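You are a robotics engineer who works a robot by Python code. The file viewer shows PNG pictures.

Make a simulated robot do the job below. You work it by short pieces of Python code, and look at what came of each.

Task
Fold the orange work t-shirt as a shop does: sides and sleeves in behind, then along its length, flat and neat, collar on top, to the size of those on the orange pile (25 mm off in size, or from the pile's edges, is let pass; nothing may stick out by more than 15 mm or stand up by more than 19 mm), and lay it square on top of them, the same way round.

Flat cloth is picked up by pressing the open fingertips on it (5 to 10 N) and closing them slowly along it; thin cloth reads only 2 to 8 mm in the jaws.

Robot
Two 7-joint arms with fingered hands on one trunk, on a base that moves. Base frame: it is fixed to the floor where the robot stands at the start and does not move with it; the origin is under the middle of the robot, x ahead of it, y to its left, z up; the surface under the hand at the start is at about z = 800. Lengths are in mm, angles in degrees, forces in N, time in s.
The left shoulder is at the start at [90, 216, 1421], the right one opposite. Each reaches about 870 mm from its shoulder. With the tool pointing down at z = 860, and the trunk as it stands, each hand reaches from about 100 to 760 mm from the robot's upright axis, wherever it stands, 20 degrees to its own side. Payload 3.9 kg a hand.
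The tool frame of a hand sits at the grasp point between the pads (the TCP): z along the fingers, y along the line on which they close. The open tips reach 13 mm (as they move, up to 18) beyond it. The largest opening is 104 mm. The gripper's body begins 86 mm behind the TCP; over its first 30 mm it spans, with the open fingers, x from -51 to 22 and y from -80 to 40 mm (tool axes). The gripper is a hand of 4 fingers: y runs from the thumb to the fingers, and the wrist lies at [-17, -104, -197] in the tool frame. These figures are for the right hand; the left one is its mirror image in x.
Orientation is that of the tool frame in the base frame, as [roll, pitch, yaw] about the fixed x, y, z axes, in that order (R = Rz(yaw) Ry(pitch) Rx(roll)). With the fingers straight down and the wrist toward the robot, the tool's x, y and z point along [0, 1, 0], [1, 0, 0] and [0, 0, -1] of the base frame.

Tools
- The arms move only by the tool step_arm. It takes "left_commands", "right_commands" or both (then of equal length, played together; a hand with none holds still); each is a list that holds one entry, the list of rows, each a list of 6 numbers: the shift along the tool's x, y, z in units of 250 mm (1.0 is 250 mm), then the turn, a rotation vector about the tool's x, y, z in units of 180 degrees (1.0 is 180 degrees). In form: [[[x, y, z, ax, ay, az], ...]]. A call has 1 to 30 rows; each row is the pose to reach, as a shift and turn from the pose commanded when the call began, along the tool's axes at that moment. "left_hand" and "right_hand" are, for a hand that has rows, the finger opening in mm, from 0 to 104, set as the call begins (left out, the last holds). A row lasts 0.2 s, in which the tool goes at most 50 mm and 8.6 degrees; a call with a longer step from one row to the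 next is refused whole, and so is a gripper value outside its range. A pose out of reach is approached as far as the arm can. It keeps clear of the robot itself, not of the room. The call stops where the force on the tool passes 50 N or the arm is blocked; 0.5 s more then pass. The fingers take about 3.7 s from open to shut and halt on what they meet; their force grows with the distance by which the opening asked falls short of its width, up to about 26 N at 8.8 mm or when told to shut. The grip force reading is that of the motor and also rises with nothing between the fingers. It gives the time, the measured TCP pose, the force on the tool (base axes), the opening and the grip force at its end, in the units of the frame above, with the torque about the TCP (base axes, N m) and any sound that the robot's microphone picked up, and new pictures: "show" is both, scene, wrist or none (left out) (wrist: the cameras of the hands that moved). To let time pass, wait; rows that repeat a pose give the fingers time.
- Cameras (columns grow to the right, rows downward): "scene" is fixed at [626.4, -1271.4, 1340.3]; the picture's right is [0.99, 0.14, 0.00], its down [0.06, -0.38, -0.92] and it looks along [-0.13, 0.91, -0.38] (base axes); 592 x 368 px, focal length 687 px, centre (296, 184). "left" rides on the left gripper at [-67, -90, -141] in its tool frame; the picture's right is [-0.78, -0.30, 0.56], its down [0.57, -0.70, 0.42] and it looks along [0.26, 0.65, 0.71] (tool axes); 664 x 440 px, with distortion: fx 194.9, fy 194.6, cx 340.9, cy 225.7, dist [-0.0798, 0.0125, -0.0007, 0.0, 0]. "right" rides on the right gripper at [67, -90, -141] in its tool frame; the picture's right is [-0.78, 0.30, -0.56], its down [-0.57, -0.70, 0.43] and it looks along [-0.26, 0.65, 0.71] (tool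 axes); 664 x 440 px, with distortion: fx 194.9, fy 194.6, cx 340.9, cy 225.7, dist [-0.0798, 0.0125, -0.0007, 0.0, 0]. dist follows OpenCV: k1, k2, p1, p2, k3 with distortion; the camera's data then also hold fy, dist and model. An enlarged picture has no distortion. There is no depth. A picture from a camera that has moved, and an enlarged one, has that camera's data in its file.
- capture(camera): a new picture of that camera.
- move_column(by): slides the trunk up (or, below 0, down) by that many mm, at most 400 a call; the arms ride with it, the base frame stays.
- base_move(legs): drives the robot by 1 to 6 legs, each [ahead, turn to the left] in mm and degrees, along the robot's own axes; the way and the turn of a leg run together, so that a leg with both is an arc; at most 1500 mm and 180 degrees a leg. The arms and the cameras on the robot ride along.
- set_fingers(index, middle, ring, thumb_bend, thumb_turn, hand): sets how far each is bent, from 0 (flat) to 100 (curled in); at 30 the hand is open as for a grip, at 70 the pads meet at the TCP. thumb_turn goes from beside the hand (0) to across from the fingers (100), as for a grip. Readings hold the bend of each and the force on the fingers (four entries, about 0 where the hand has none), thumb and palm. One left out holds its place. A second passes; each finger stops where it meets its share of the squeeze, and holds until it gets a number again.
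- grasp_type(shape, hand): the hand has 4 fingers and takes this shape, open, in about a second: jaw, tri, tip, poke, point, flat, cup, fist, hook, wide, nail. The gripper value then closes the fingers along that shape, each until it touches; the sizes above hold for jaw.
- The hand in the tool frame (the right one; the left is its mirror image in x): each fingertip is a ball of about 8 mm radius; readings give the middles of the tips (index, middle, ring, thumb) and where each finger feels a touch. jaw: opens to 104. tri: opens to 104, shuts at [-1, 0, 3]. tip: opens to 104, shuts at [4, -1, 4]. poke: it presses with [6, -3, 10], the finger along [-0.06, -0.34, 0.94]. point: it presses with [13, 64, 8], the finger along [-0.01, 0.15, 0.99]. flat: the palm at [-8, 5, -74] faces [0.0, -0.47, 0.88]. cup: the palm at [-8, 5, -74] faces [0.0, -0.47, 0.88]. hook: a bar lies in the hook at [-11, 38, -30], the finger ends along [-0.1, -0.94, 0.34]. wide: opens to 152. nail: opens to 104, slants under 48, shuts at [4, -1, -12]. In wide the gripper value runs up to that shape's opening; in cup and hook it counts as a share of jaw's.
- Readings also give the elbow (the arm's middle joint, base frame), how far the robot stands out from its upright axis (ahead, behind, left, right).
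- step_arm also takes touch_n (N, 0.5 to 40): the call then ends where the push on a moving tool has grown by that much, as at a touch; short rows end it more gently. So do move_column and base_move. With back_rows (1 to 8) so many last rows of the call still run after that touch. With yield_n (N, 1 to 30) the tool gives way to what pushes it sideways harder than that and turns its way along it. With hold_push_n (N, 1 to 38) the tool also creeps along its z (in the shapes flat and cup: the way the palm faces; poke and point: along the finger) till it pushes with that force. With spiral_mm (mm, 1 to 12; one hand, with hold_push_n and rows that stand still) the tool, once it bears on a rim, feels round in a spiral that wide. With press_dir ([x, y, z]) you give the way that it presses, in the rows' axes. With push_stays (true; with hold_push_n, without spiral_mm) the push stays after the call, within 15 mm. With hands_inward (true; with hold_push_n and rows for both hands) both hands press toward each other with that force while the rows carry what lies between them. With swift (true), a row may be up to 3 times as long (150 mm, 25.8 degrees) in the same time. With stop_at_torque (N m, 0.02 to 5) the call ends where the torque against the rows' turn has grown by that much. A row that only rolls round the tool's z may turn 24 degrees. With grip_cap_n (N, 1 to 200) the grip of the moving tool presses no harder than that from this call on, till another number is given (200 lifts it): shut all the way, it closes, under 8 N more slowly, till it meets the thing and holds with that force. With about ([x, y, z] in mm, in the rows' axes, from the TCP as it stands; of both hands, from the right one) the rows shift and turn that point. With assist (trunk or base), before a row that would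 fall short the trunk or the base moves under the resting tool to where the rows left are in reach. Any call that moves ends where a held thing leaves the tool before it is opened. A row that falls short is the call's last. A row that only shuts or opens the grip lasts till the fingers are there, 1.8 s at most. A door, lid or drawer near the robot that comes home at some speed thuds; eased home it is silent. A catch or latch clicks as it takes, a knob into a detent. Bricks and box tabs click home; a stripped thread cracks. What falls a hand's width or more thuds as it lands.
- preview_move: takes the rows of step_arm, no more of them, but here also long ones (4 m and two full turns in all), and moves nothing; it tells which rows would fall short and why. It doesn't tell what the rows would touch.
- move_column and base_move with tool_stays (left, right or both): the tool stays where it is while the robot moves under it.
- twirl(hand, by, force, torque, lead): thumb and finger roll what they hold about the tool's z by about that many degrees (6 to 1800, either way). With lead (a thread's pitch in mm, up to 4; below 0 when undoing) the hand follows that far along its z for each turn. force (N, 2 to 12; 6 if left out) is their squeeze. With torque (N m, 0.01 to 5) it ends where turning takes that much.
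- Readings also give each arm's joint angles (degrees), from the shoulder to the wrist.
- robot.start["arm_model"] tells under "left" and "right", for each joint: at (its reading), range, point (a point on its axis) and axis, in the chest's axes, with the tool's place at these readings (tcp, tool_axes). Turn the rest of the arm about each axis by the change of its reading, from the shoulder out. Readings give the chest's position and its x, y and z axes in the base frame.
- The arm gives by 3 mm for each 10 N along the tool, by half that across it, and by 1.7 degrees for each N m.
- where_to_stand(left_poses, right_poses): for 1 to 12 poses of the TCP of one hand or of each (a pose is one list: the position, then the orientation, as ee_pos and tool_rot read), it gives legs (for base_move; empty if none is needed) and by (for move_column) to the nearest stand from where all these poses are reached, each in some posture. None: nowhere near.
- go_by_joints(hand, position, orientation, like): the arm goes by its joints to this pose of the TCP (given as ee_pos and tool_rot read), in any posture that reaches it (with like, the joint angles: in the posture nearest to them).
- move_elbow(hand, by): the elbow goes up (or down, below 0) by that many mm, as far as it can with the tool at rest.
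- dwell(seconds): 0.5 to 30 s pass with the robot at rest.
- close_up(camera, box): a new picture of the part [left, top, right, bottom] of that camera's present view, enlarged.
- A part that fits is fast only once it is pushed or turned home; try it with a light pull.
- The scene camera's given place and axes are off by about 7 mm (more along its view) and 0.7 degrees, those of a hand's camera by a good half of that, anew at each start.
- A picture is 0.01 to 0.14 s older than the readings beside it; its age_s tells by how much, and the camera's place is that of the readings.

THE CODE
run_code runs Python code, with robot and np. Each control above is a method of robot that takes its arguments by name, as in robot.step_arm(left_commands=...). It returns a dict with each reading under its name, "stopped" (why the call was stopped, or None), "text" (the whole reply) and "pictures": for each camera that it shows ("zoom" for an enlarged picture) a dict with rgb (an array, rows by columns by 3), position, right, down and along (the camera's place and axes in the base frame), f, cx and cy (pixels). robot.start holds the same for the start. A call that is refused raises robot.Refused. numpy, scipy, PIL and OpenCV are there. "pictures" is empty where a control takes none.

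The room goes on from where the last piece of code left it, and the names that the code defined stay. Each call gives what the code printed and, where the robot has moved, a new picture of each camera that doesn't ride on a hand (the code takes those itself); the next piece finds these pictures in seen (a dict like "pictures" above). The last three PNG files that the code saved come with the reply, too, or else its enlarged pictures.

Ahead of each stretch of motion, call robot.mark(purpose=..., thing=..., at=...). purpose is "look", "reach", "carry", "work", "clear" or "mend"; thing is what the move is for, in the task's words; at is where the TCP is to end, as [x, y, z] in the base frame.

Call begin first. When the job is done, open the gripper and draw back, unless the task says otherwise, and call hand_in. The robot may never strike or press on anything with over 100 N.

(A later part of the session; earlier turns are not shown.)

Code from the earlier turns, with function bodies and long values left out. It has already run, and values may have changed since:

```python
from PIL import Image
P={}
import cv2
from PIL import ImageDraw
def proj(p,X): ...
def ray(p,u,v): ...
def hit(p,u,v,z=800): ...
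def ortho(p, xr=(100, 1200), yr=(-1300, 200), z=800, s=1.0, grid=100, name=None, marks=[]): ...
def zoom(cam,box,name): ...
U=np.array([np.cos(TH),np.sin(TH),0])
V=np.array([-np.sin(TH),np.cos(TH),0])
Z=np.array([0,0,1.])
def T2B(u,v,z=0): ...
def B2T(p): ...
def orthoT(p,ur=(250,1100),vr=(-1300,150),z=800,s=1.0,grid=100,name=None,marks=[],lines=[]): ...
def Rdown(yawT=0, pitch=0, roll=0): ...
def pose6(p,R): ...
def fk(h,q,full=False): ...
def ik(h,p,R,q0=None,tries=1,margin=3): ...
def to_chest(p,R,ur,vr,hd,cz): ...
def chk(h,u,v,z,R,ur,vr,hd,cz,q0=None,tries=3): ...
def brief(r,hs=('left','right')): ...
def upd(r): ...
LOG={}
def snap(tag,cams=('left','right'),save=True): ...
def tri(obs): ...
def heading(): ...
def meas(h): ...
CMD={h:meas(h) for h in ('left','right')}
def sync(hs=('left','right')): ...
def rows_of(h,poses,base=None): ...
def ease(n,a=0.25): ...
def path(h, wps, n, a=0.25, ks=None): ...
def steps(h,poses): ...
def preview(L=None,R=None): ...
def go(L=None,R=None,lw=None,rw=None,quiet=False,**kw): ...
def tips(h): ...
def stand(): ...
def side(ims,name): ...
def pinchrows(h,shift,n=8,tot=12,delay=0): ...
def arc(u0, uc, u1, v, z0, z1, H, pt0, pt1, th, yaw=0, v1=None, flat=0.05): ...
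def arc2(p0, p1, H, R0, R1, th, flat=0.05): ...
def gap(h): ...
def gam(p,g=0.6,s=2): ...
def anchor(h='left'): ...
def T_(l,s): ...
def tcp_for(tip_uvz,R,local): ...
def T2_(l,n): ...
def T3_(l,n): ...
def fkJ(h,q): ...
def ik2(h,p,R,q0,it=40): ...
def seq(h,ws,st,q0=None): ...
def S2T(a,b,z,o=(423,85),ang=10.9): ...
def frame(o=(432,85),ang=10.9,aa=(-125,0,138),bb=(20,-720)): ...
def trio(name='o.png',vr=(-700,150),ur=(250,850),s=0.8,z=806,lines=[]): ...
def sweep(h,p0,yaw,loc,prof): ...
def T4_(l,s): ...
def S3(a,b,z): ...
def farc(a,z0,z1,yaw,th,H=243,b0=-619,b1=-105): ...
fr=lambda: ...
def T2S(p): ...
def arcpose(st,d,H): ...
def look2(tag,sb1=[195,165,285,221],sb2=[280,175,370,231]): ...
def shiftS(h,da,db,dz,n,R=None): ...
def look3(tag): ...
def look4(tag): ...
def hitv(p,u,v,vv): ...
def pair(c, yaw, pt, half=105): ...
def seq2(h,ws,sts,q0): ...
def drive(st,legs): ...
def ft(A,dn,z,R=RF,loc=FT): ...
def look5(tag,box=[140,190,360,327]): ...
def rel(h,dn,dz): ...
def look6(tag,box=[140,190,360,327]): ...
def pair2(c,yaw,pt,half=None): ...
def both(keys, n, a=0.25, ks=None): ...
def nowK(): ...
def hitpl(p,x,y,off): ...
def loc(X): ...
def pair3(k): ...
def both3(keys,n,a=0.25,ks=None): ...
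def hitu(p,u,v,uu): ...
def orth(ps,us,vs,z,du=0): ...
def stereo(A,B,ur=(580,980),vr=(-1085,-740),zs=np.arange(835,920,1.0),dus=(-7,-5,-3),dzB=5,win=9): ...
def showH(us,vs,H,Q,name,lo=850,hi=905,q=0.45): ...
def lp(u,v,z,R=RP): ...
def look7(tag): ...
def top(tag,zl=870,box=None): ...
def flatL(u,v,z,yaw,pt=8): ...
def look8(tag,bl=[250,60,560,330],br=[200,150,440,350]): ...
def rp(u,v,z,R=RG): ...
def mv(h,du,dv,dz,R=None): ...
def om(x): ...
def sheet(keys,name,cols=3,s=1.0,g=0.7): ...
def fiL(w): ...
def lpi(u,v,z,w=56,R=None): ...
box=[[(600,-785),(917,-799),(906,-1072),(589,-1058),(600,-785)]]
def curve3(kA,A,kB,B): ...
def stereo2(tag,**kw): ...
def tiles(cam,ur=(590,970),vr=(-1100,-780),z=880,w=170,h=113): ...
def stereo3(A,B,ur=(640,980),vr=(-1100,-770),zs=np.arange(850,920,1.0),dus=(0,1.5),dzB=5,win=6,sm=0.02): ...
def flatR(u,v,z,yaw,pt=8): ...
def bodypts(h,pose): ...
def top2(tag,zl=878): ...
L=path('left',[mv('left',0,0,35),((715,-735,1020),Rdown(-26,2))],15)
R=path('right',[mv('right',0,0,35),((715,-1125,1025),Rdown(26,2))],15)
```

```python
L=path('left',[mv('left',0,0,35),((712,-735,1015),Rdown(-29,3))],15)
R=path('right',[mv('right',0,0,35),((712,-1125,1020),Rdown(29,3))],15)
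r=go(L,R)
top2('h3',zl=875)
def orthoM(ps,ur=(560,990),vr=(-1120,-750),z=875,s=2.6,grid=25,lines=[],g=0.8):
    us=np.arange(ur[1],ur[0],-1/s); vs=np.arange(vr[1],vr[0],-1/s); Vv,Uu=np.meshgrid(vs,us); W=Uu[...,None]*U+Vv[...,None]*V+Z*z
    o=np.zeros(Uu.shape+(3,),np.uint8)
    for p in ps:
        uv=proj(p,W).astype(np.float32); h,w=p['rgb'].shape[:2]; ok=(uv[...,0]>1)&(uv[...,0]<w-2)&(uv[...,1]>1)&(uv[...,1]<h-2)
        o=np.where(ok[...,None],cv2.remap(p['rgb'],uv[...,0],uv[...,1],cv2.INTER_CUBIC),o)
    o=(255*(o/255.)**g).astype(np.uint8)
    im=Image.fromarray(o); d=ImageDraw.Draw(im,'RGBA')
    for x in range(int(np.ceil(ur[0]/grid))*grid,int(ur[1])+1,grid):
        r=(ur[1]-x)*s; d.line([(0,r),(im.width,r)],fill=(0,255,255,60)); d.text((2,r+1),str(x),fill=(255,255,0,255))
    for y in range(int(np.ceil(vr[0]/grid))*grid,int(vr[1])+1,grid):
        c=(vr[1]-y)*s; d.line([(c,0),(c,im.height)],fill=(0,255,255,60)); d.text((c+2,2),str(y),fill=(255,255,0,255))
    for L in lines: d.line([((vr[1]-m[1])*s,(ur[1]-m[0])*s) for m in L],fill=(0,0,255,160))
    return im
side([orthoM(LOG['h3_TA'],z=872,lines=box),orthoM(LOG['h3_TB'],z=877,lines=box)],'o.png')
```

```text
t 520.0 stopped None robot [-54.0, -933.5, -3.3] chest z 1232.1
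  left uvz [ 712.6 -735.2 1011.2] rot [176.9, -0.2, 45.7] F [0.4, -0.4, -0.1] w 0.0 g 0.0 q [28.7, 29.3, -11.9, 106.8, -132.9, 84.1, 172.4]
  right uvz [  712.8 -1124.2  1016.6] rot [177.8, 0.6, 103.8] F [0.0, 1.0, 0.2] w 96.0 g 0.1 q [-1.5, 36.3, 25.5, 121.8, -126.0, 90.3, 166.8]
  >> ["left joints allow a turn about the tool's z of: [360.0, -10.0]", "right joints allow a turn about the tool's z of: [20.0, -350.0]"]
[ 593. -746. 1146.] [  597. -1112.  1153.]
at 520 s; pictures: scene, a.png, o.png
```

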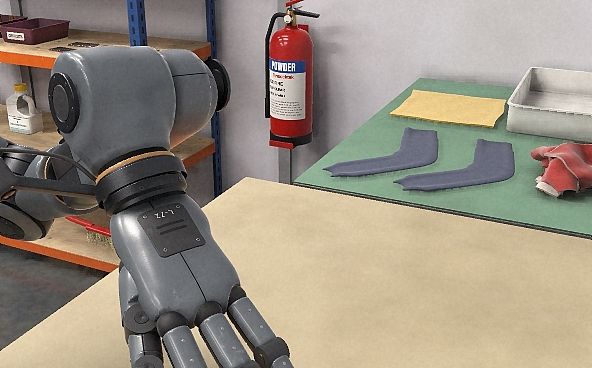

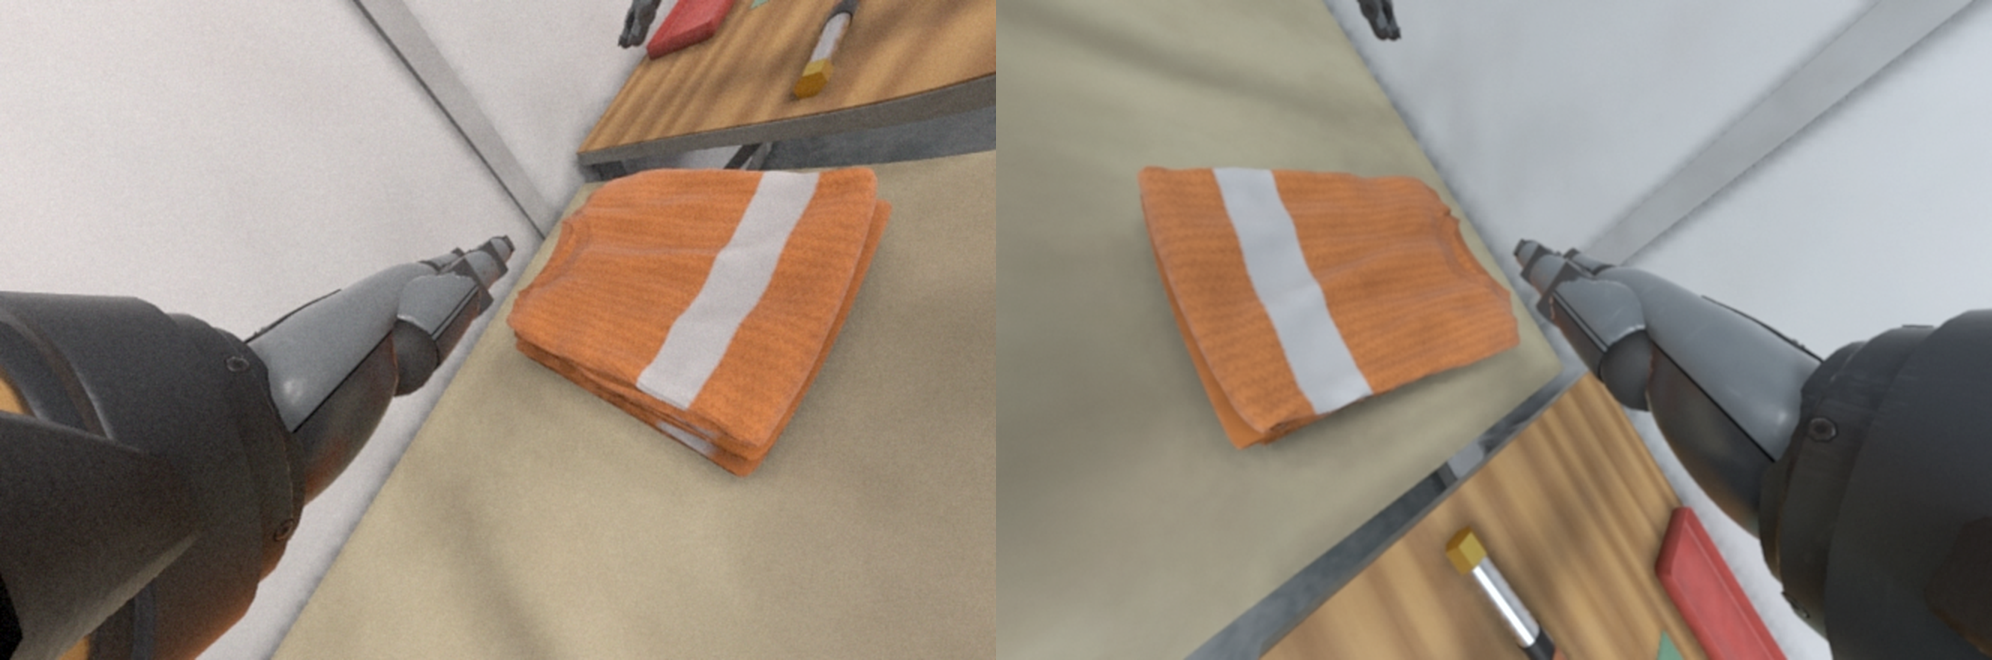

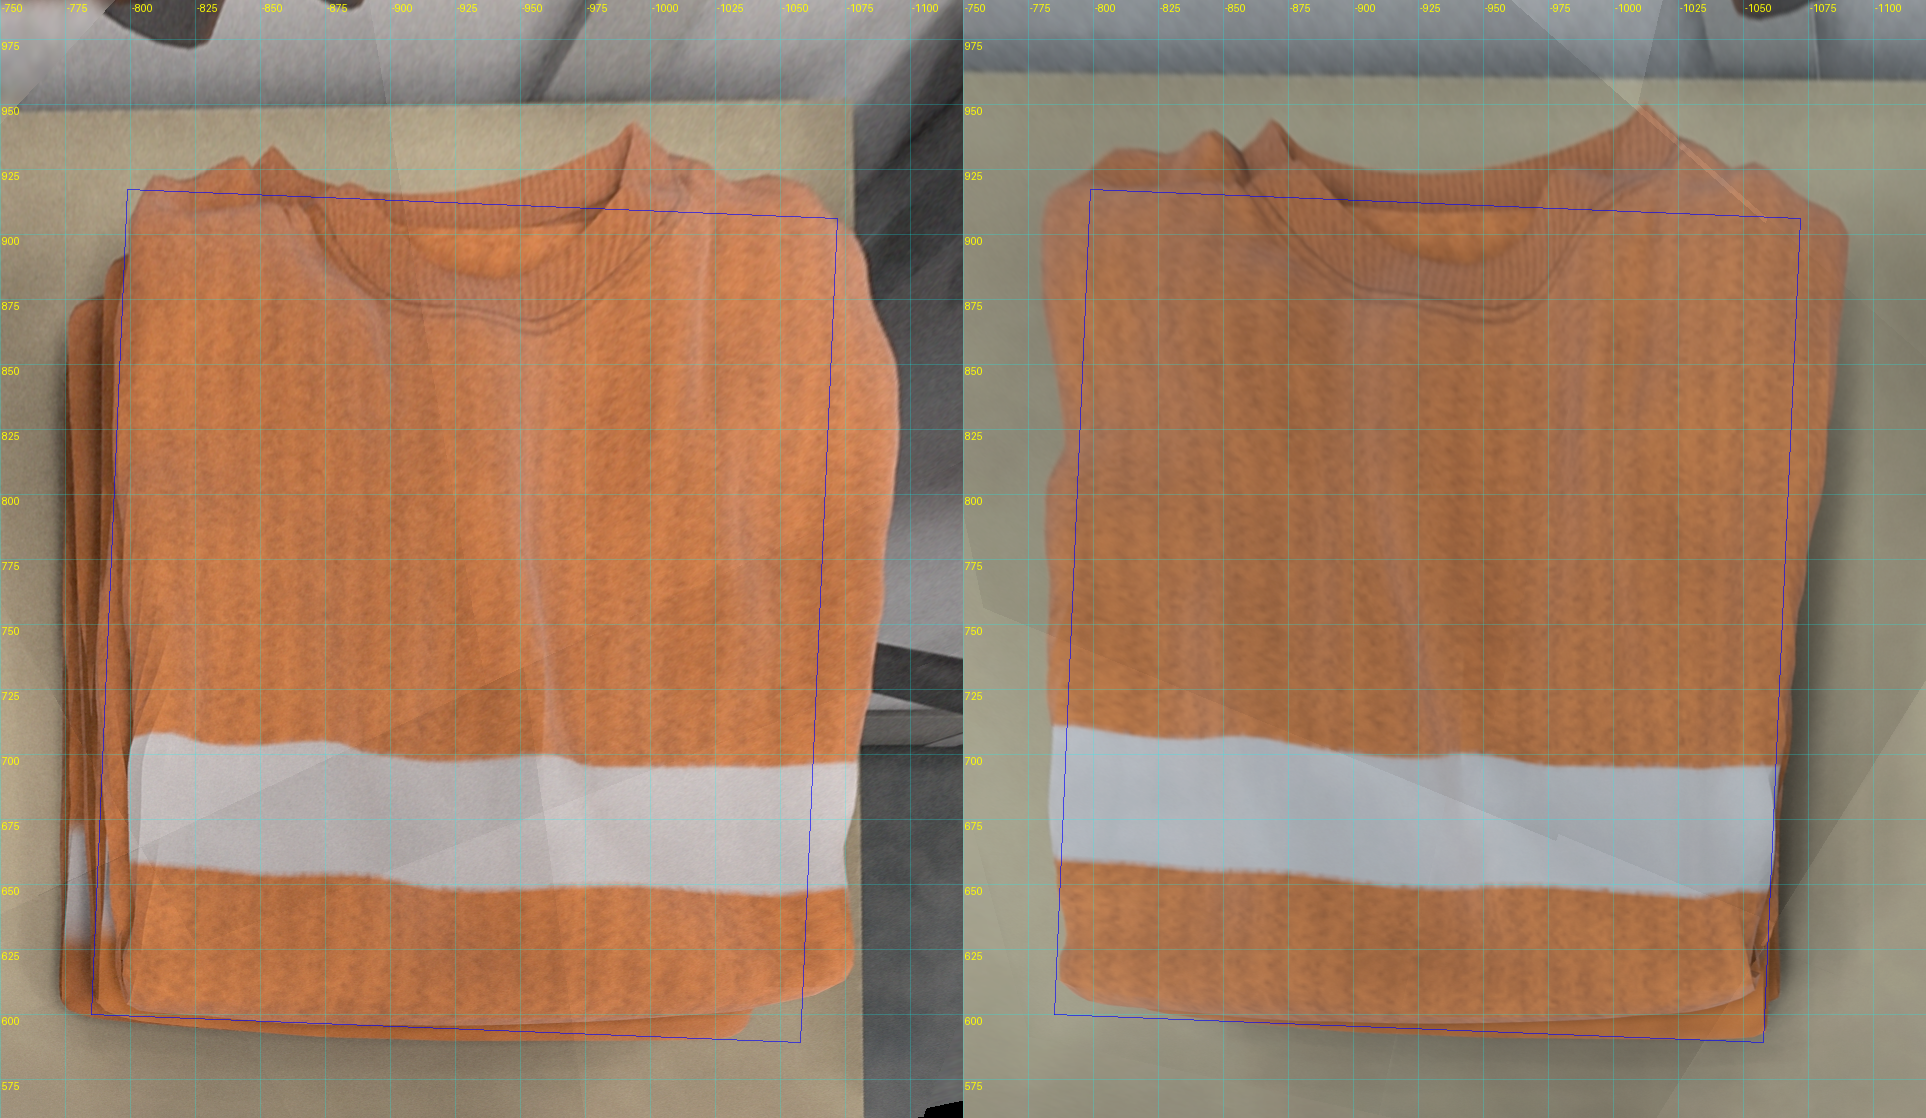

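```python
def stereo4(A,B,duf,ur=(580,960),vr=(-1100,-770),zs=np.arange(845,910,1.0),dds=(-1.2,0,1.2),dzB=5,win=6):
    us=np.arange(ur[1],ur[0],-1.); vs=np.arange(vr[1],vr[0],-1.); Vv,Uu=np.meshgrid(vs,us); D=duf(Uu,Vv)[...,None]
    def bp(x):
        y=cv2.GaussianBlur(x,(0,0),0.9); y=y-cv2.GaussianBlur(y,(1,0),sigmaX=0.01,sigmaY=3.0); return np.clip(y,-.012,.012)
    G=lambda x:cv2.GaussianBlur(x,(0,0),win); vol=[]
    for z in zs:
        a,ma=orth(A,us,vs,z); a=bp(a); aa=G(a*a); c=[]
        for dd in dds:
            b,mb=orth(B,us,vs,z+dzB,D+dd); b=bp(b); c.append(np.where(ma&mb,G(a*b)/np.sqrt(aa*G(b*b)+1e-12),0))
        vol.append(c)
    vol=np.array(vol); K=vol.max(0).argmax(0)
    print(np.array([[np.mean(np.array(dds)[K[i:i+60,j:j+60]]) for j in range(40,280,60)] for i in range(50,350,60)]).round(1))
    vol=vol.max(1); C=(1-vol).astype(np.float32); S=np.zeros_like(C); P1,P2=0.15,5
    for ax in (1,2):
        for rev in (False,True):
            X=np.moveaxis(C,ax,0); X=X[::-1] if rev else X; Lr=np.empty_like(X); Lr[0]=X[0]
            for i in range(1,len(X)):
                pv=Lr[i-1]; m=pv.min(0); up=np.vstack([pv[:1]+9,pv[:-1]]); dn=np.vstack([pv[1:],pv[-1:]+9])
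                Lr[i]=X[i]+np.minimum(np.minimum(pv,np.minimum(up,dn)+P1),m+P2)-m
            Lr=Lr[::-1] if rev else Lr; S+=np.moveaxis(Lr,0,ax)
    k=S.argmin(0); return us,vs,zs[k],np.take_along_axis(vol,k[None],0)[0]
duf=lambda u,v:1.3+(u-700)*0.02+(v+930)*0.012
us,vs,H,Q=stereo4(LOG['h3_TA'],LOG['h3_TB'],duf)
showH(us,vs,H,Q,'z1.png',lo=860,hi=900,q=0.2)
p=LOG['g4_r']
print('pile far right',[B2T(hit(p,1140/2,352/2,z)).round() for z in (840,850,858)],'shoulder',[B2T(hit(p,1272/2,362/2,z)).round() for z in (858,864,870)])
print(tri([('g4_r',1272/2,360/2),('g2_right',(1450-996)/1.5,350/1.5)]))
```

```text
[[ 0.8  1.   0.5  0. ]
 [ 0.7  0.1 -0.  -0.8]
 [ 0.  -0.1 -0.2 -0.9]
 [ 0.   0.2  0.1 -0.4]
 [ 0.5  0.4  0.5  0.4]]
pile far right [array([  872., -1064.,   840.]), array([  855., -1069.,   850.]), array([  841., -1073.,   858.])] shoulder [array([  930., -1088.,   858.]), array([  915., -1090.,   864.]), array([  900., -1092.,   870.])]
(array([  922.7, -1086.8,   861. ]), [1.3, 1.3])
at 520 s; pictures: z1.png
```

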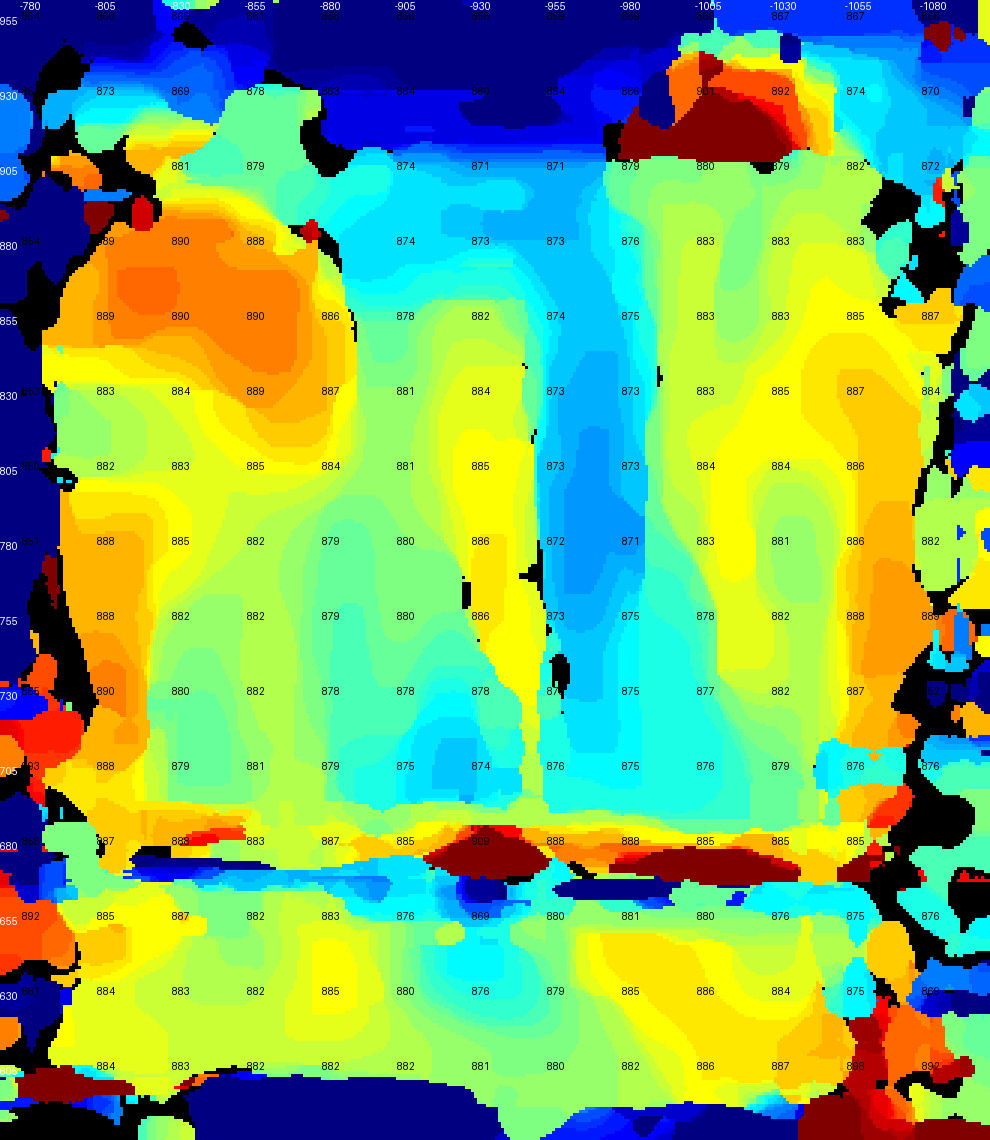

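```python
robot.mark(purpose='work',thing='orange work t-shirt: slide the right shoulder in flush with the pile',at=list(map(float,T2B(*flatR(880,-1026,877,44,17)[0]))))
L=path('left',[flatL(872,-850,968,-45,18),flatL(897,-895,912,-56,27.5)],13)
R=path('right',[flatR(865,-1056,970,38,12),flatR(880,-1038,912,44,17)],13)
preview(L,R); print(bodypts('left',L[-1]),bodypts('right',R[-1]))
L2=[(L[-1][0]-Z*42,L[-1][1])]; R2=[(R[-1][0]-Z*38+V*12,R[-1][1])]
preview(L+L2,R+R2)
```

```text
L steps [24.   3.8]
R steps [19.2  2.1]
every row is in reach
left fingertips at the last pose, as now bent (base frame): [[597.0, -1100.0, 908.0], [627.0, -1100.0, 909.0], [651.0, -1083.0, 908.0], [559.0, -1064.0, 910.0]]
right fingertips at the last pose, as now bent (base frame): [[549.0, -1215.0, 908.0], [573.0, -1233.0, 907.0], [577.0, -1262.0, 909.0], [499.0, -1214.0, 919.0]]
{'cam': array([ 704., -748.,  930.]), 'wrist': array([ 752., -669.,  973.]), 'idx': array([ 868., -905.,  908.]), 'mid': array([ 897., -895.,  912.]), 'ring': array([ 916., -871.,  907.]), 'thumb': array([ 822., -880.,  907.])} {'cam': array([  665., -1137.,   971.]), 'wrist': array([  702., -1218.,  1021.]), 'idx': array([  853., -1022.,   909.]), 'mid': array([  880., -1038.,   912.]), 'ring': array([  893., -1066.,   909.]), 'thumb': array([  803., -1037.,   917.])}
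L steps [42.   3.8]
R steps [39.8  2.1]
every row is in reach
left fingertips at the last pose, as now bent (base frame): [[597.0, -1099.0, 866.0], [627.0, -1100.0, 867.0], [651.0, -1082.0, 867.0], [559.0, -1064.0, 868.0]]
right fingertips at the last pose, as now bent (base frame): [[552.0, -1204.0, 870.0], [575.0, -1222.0, 869.0], [580.0, -1251.0, 871.0], [501.0, -1203.0, 881.0]]
at 520 s; pictures: scene
```

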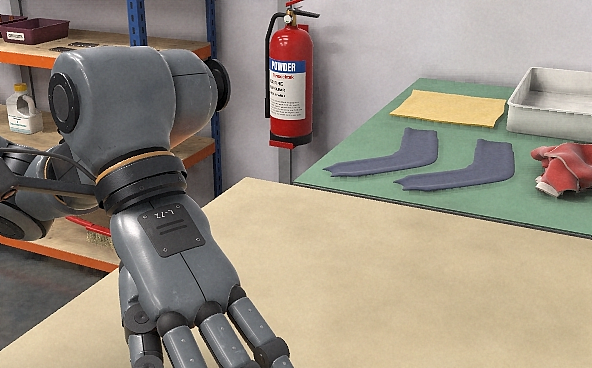

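```python
r=go(L,R)
L=path('left',[flatL(897,-895,875,-56,27.5)],7,a=0.15)
R=path('right',[flatR(880,-1038,881,44,17)],7,a=0.15)
r=go(L,R,touch_n=9)
print(tips('left'),tips('right'))
r=go([CMD['left']]*4,[CMD['right']]*4,hold_push_n=6)
print(tips('left'),tips('right'))
look8('h4',br=[200,150,440,310])
```

```text
t 523.1 stopped None robot [-54.0, -933.5, -3.3] chest z 1231.5
  left uvz [ 840.3 -830.5  842.9] rot [152.7, -0.1, 18.8] F [0.3, -0.5, 0.1] w 0.0 g 0.1 q [36.8, 8.1, -18.2, 44.9, -92.4, 49.7, 94.7]
  right uvz [  802.9 -1096.4   858.3] rot [163.6, 0.0, 118.7] F [0.3, -0.2, -0.4] w 96.0 g 0.0 q [0.5, 23.6, 16.1, 88.7, -114.9, 61.2, 123.2]
  >> ["left joints allow a turn about the tool's z of: [30.0, -50.0]", "right joints allow a turn about the tool's z of: [50.0, -340.0]"]
t 525.2 stopped None robot [-54.0, -933.5, -3.3] chest z 1231.5
  left uvz [ 840.4 -830.   807.2] rot [152.7, 0.0, 18.8] F [-0.2, -0.3, 3.0] w 0.0 g 0.1 q [38.2, 5.2, -16.4, 35.4, -89.0, 48.8, 85.3]
  right uvz [  802.5 -1097.2   828.7] rot [163.4, 0.2, 118.6] F [0.6, -0.1, 1.5] w 0.0 g 0.1 q [0.0, 22.0, 15.4, 84.7, -113.8, 58.2, 118.4]
  >> ["left joints allow a turn about the tool's z of: [20.0, -30.0]", "right joints allow a turn about the tool's z of: [50.0, -360.0]"]
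[[ 867.8 -901.9  872.3]
 [ 897.  -893.8  873.6]
 [ 914.6 -870.4  873.6]
 [ 822.3 -876.8  874.7]] [[  851.5 -1025.6   880.7]
 [  879.1 -1038.5   878.5]
 [  890.9 -1065.6   879.4]
 [  802.4 -1039.1   889.5]]
t 526.6 stopped None robot [-54.0, -933.5, -3.3] chest z 1231.5
  left uvz [ 840.9 -830.   805.7] rot [152.7, 0.1, 18.9] F [1.5, -0.7, 4.8] w 0.0 g 0.0 q [38.6, 5.0, -16.2, 34.5, -88.7, 48.8, 84.8]
  right uvz [  803.  -1096.4   826. ] rot [163.1, 0.2, 118.7] F [1.4, 0.2, 3.5] w 96.0 g 0.0 q [0.0, 21.7, 15.4, 84.3, -113.5, 57.8, 117.6]
  >> ["left joints allow a turn about the tool's z of: [20.0, -30.0]", "right joints allow a turn about the tool's z of: [50.0, -360.0]"]
[[ 868.6 -901.8  870.8]
 [ 897.7 -893.6  872.1]
 [ 915.3 -870.2  872. ]
 [ 824.5 -876.   873.7]] [[  851.6 -1025.7   877.3]
 [  879.3 -1037.8   876.3]
 [  891.2 -1064.9   877.1]
 [  802.6 -1038.6   887. ]]
at 527 s; pictures: scene, a.png, z1.png, z2.png
```

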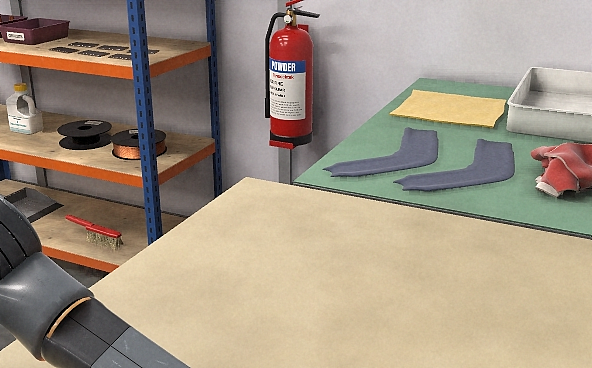

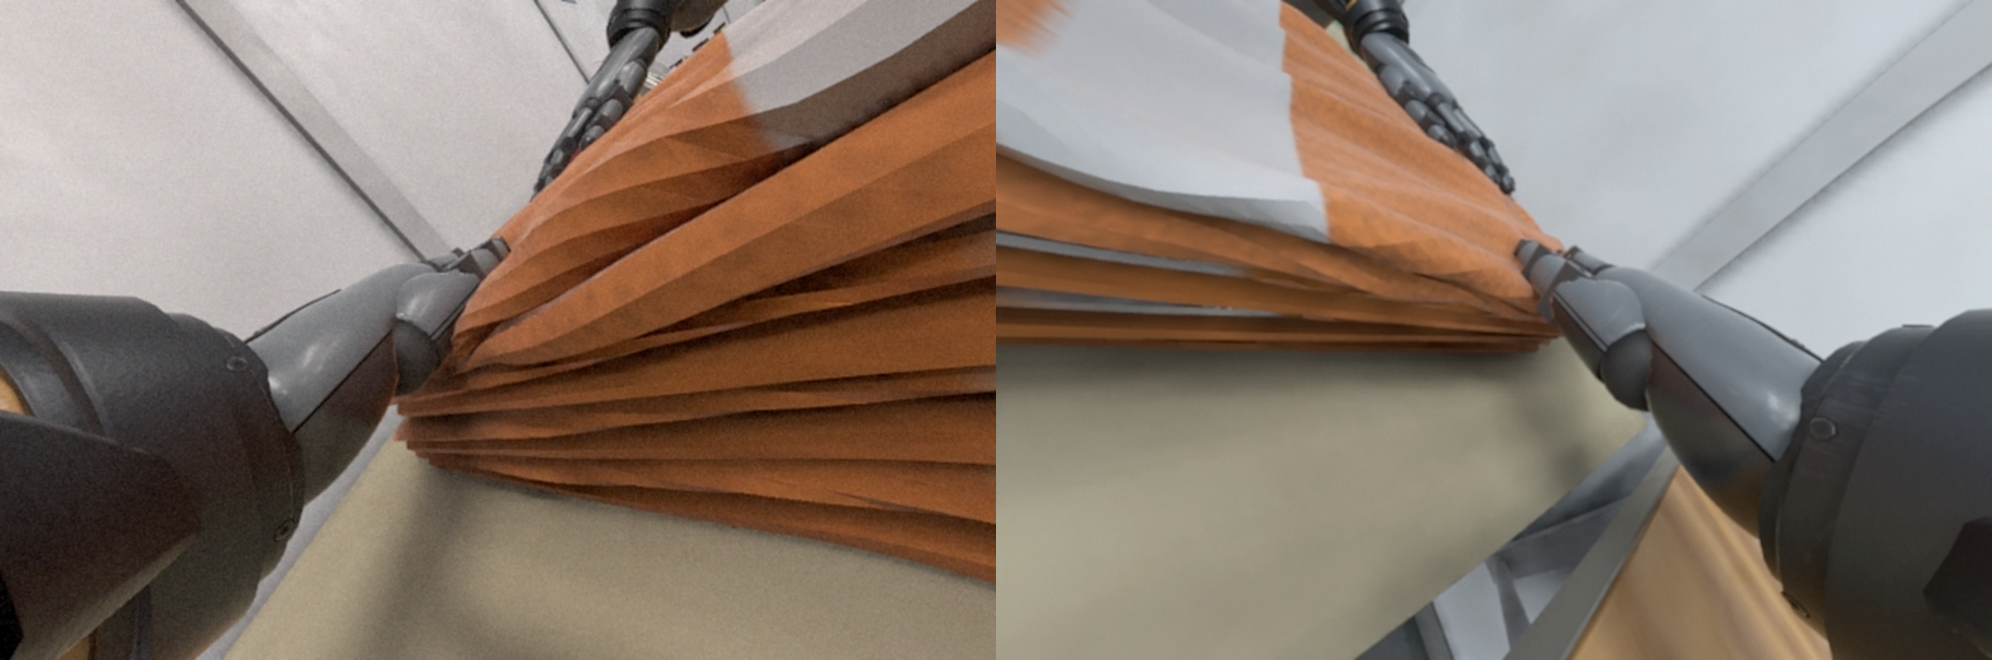

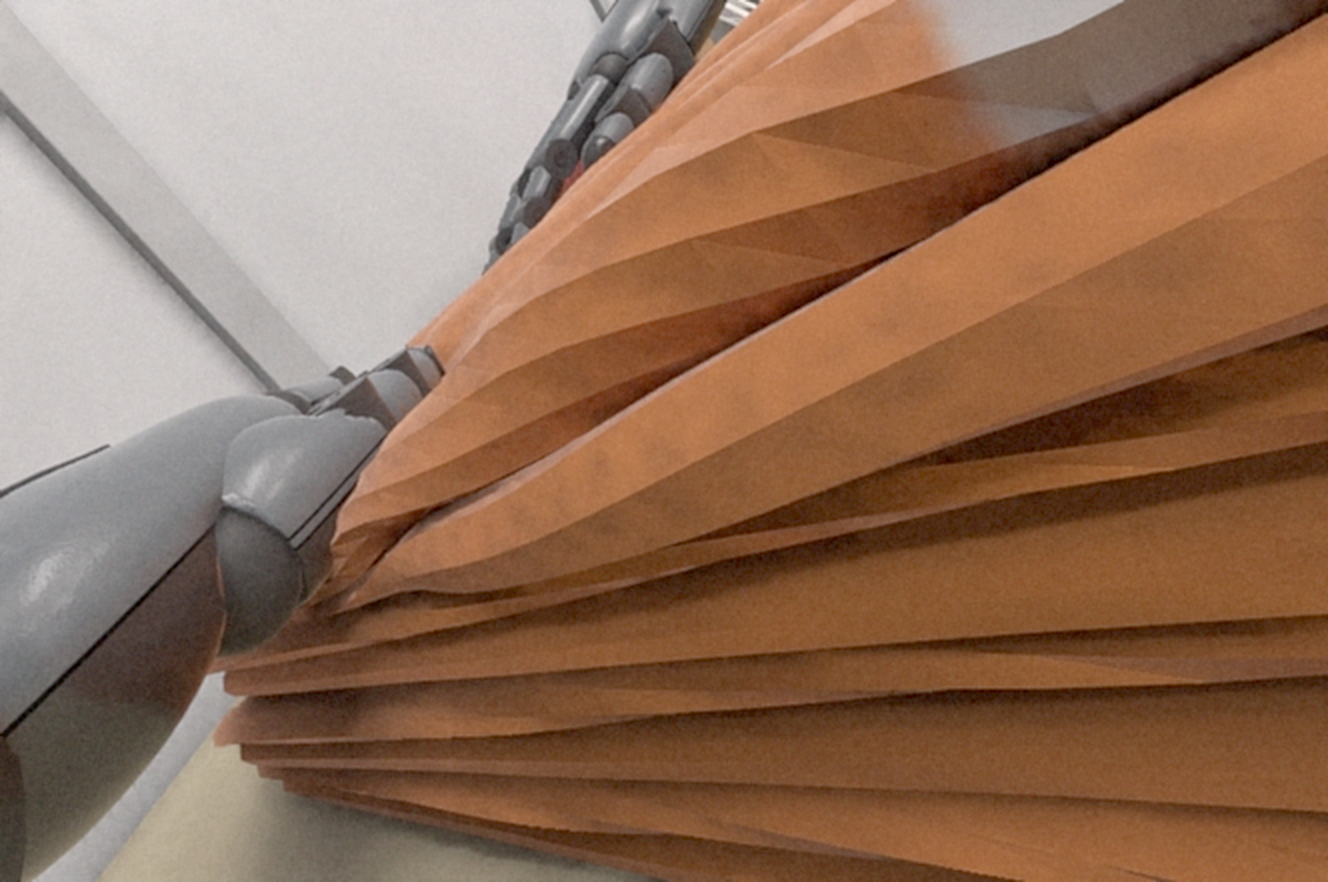

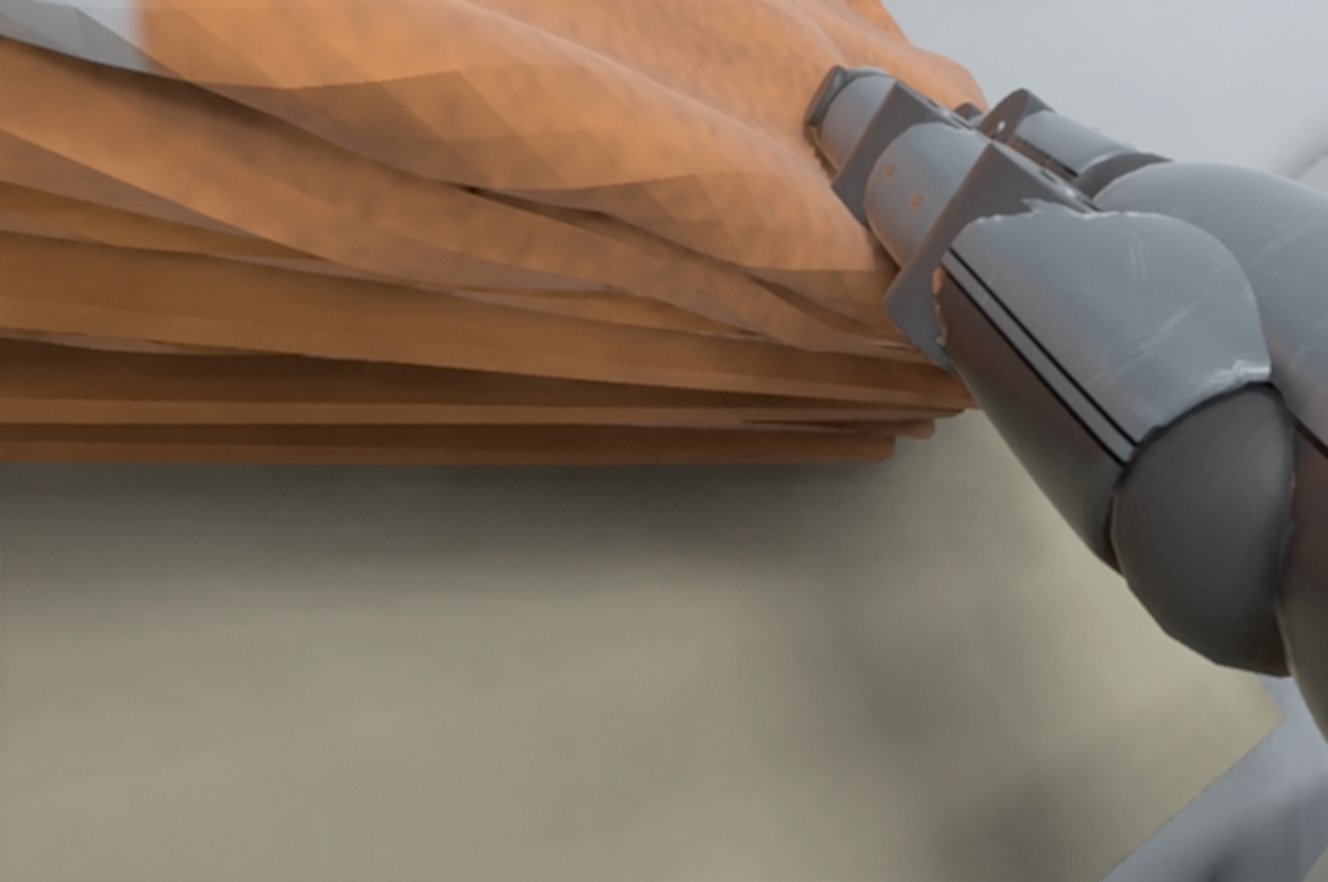

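```python
L=path('left',[mv('left',0,0,-2)],9)
R=path('right',[mv('right',0,2,-1.5),mv('right',-1,13.5,-1.5)],9)
r=go(L,R)
print(tips('left'),tips('right'))
look8('h5',br=[200,150,440,310])
```

```text
t 528.9 stopped None robot [-54.0, -933.5, -3.3] chest z 1231.4
  left uvz [ 840.1 -830.5  805.1] rot [152.6, 0.1, 18.7] F [-0.4, 0.3, 6.7] w 0.0 g 0.0 q [38.7, 4.8, -16.1, 34.0, -88.4, 49.0, 84.2]
  right uvz [  801.1 -1085.8   825.6] rot [162.6, 0.1, 118.1] F [0.5, -3.1, 4.2] w 0.0 g 0.0 q [-0.3, 20.8, 14.5, 85.3, -114.4, 56.5, 118.8]
  >> ["left joints allow a turn about the tool's z of: [20.0, -30.0]", "right joints allow a turn about the tool's z of: [50.0, -360.0]"]
[[ 867.5 -902.3  870.4]
 [ 896.7 -894.2  871.6]
 [ 913.7 -871.2  868.7]
 [ 820.8 -877.8  872.4]] [[  850.1 -1016.1   876.7]
 [  876.9 -1028.6   874.9]
 [  890.3 -1055.1   877.1]
 [  801.  -1028.5   887. ]]
at 529 s; pictures: scene, a.png, z1.png, z2.png
```

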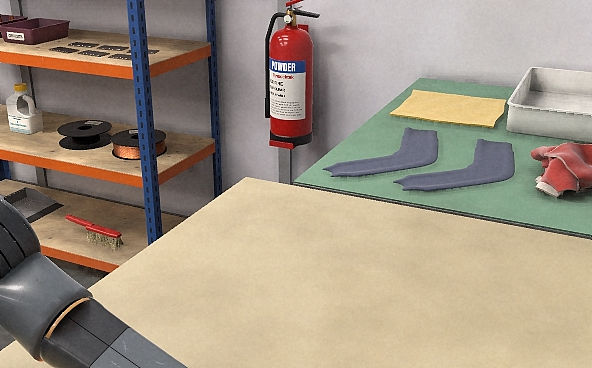

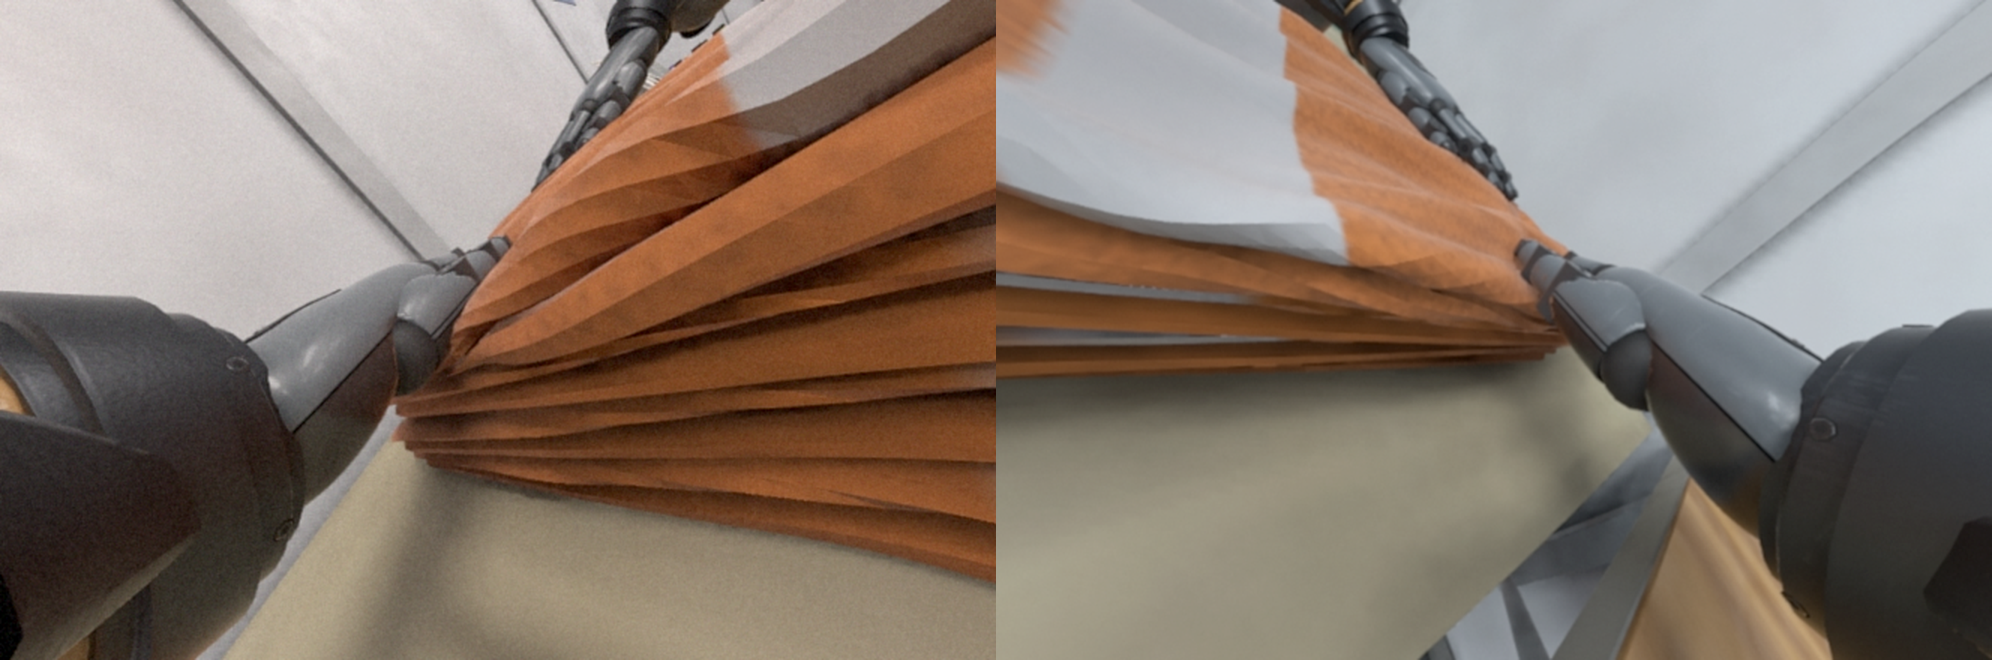

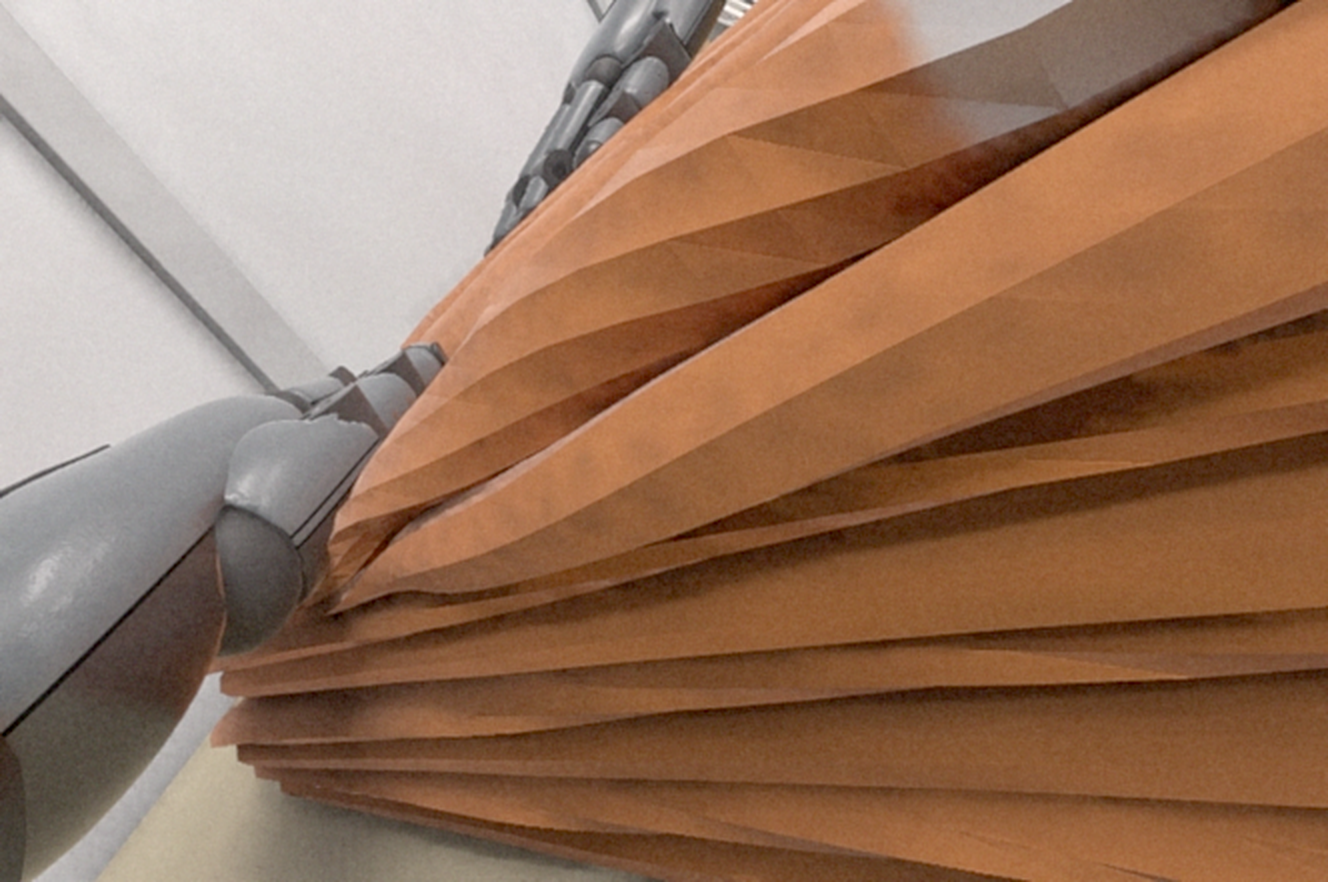

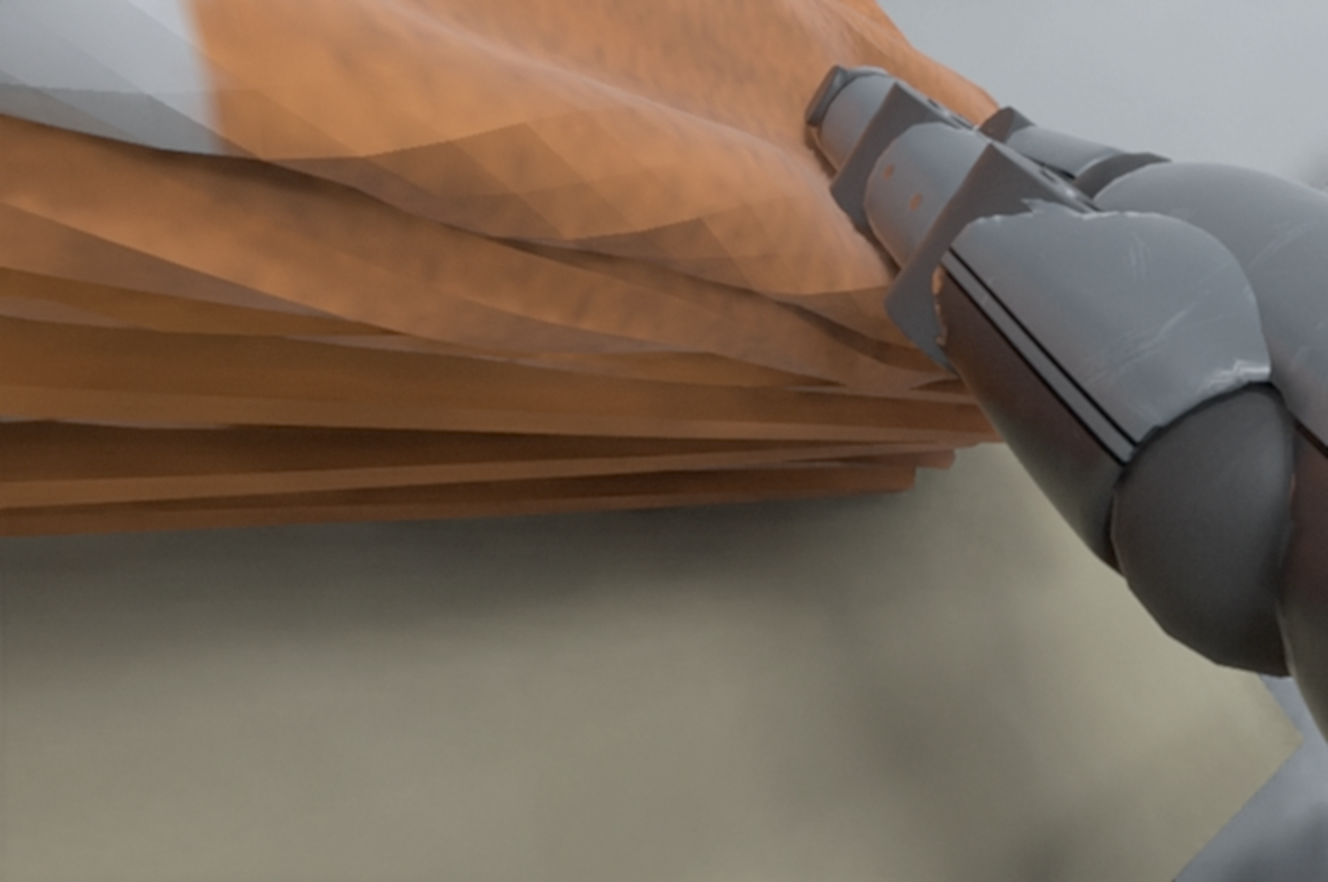

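```python
R=path('right',[mv('right',0,5,0)],4)
r=go(None,R)
print(tips('right'))
R=path('right',[mv('right',0,0,20),flatR(868,-1032,935,42,14)],8)
r=go(None,R)
look8('h6',br=[200,150,440,310])
side([orthoM([LOG['g4_right'],LOG['g4_r']],ur=(700,960),vr=(-1120,-950),z=866,s=4,lines=box),orthoM([P['right'],LOG['h6_r']],ur=(700,960),vr=(-1120,-950),z=866,s=4,lines=box)],'z1.png')
```

```text
t 530.5 stopped None robot [-54.0, -933.5, -3.3] chest z 1231.4
  right uvz [  800.9 -1080.1   825.4] rot [162.7, 0.2, 118.2] F [0.8, -2.8, 4.4] w 0.0 g 0.1 q [-0.3, 20.6, 14.0, 85.6, -115.1, 56.3, 119.4]
  >> ["right joints allow a turn about the tool's z of: [50.0, -360.0]"]
[[  849.7 -1010.1   876.3]
 [  876.6 -1022.6   874.6]
 [  889.5 -1048.9   876.9]
 [  800.7 -1022.6   886.7]]
t 532.9 stopped None robot [-54.0, -933.5, -3.3] chest z 1231.3
  right uvz [  786.9 -1090.7   888.3] rot [166.6, -0.2, 116.7] F [0.3, 0.2, -0.3] w 0.0 g 0.0 q [-0.9, 26.3, 15.4, 97.0, -119.3, 64.5, 134.4]
  >> ["right joints allow a turn about the tool's z of: [40.0, -340.0]"]
at 533 s; pictures: scene, a.png, z2.png, z1.png
```

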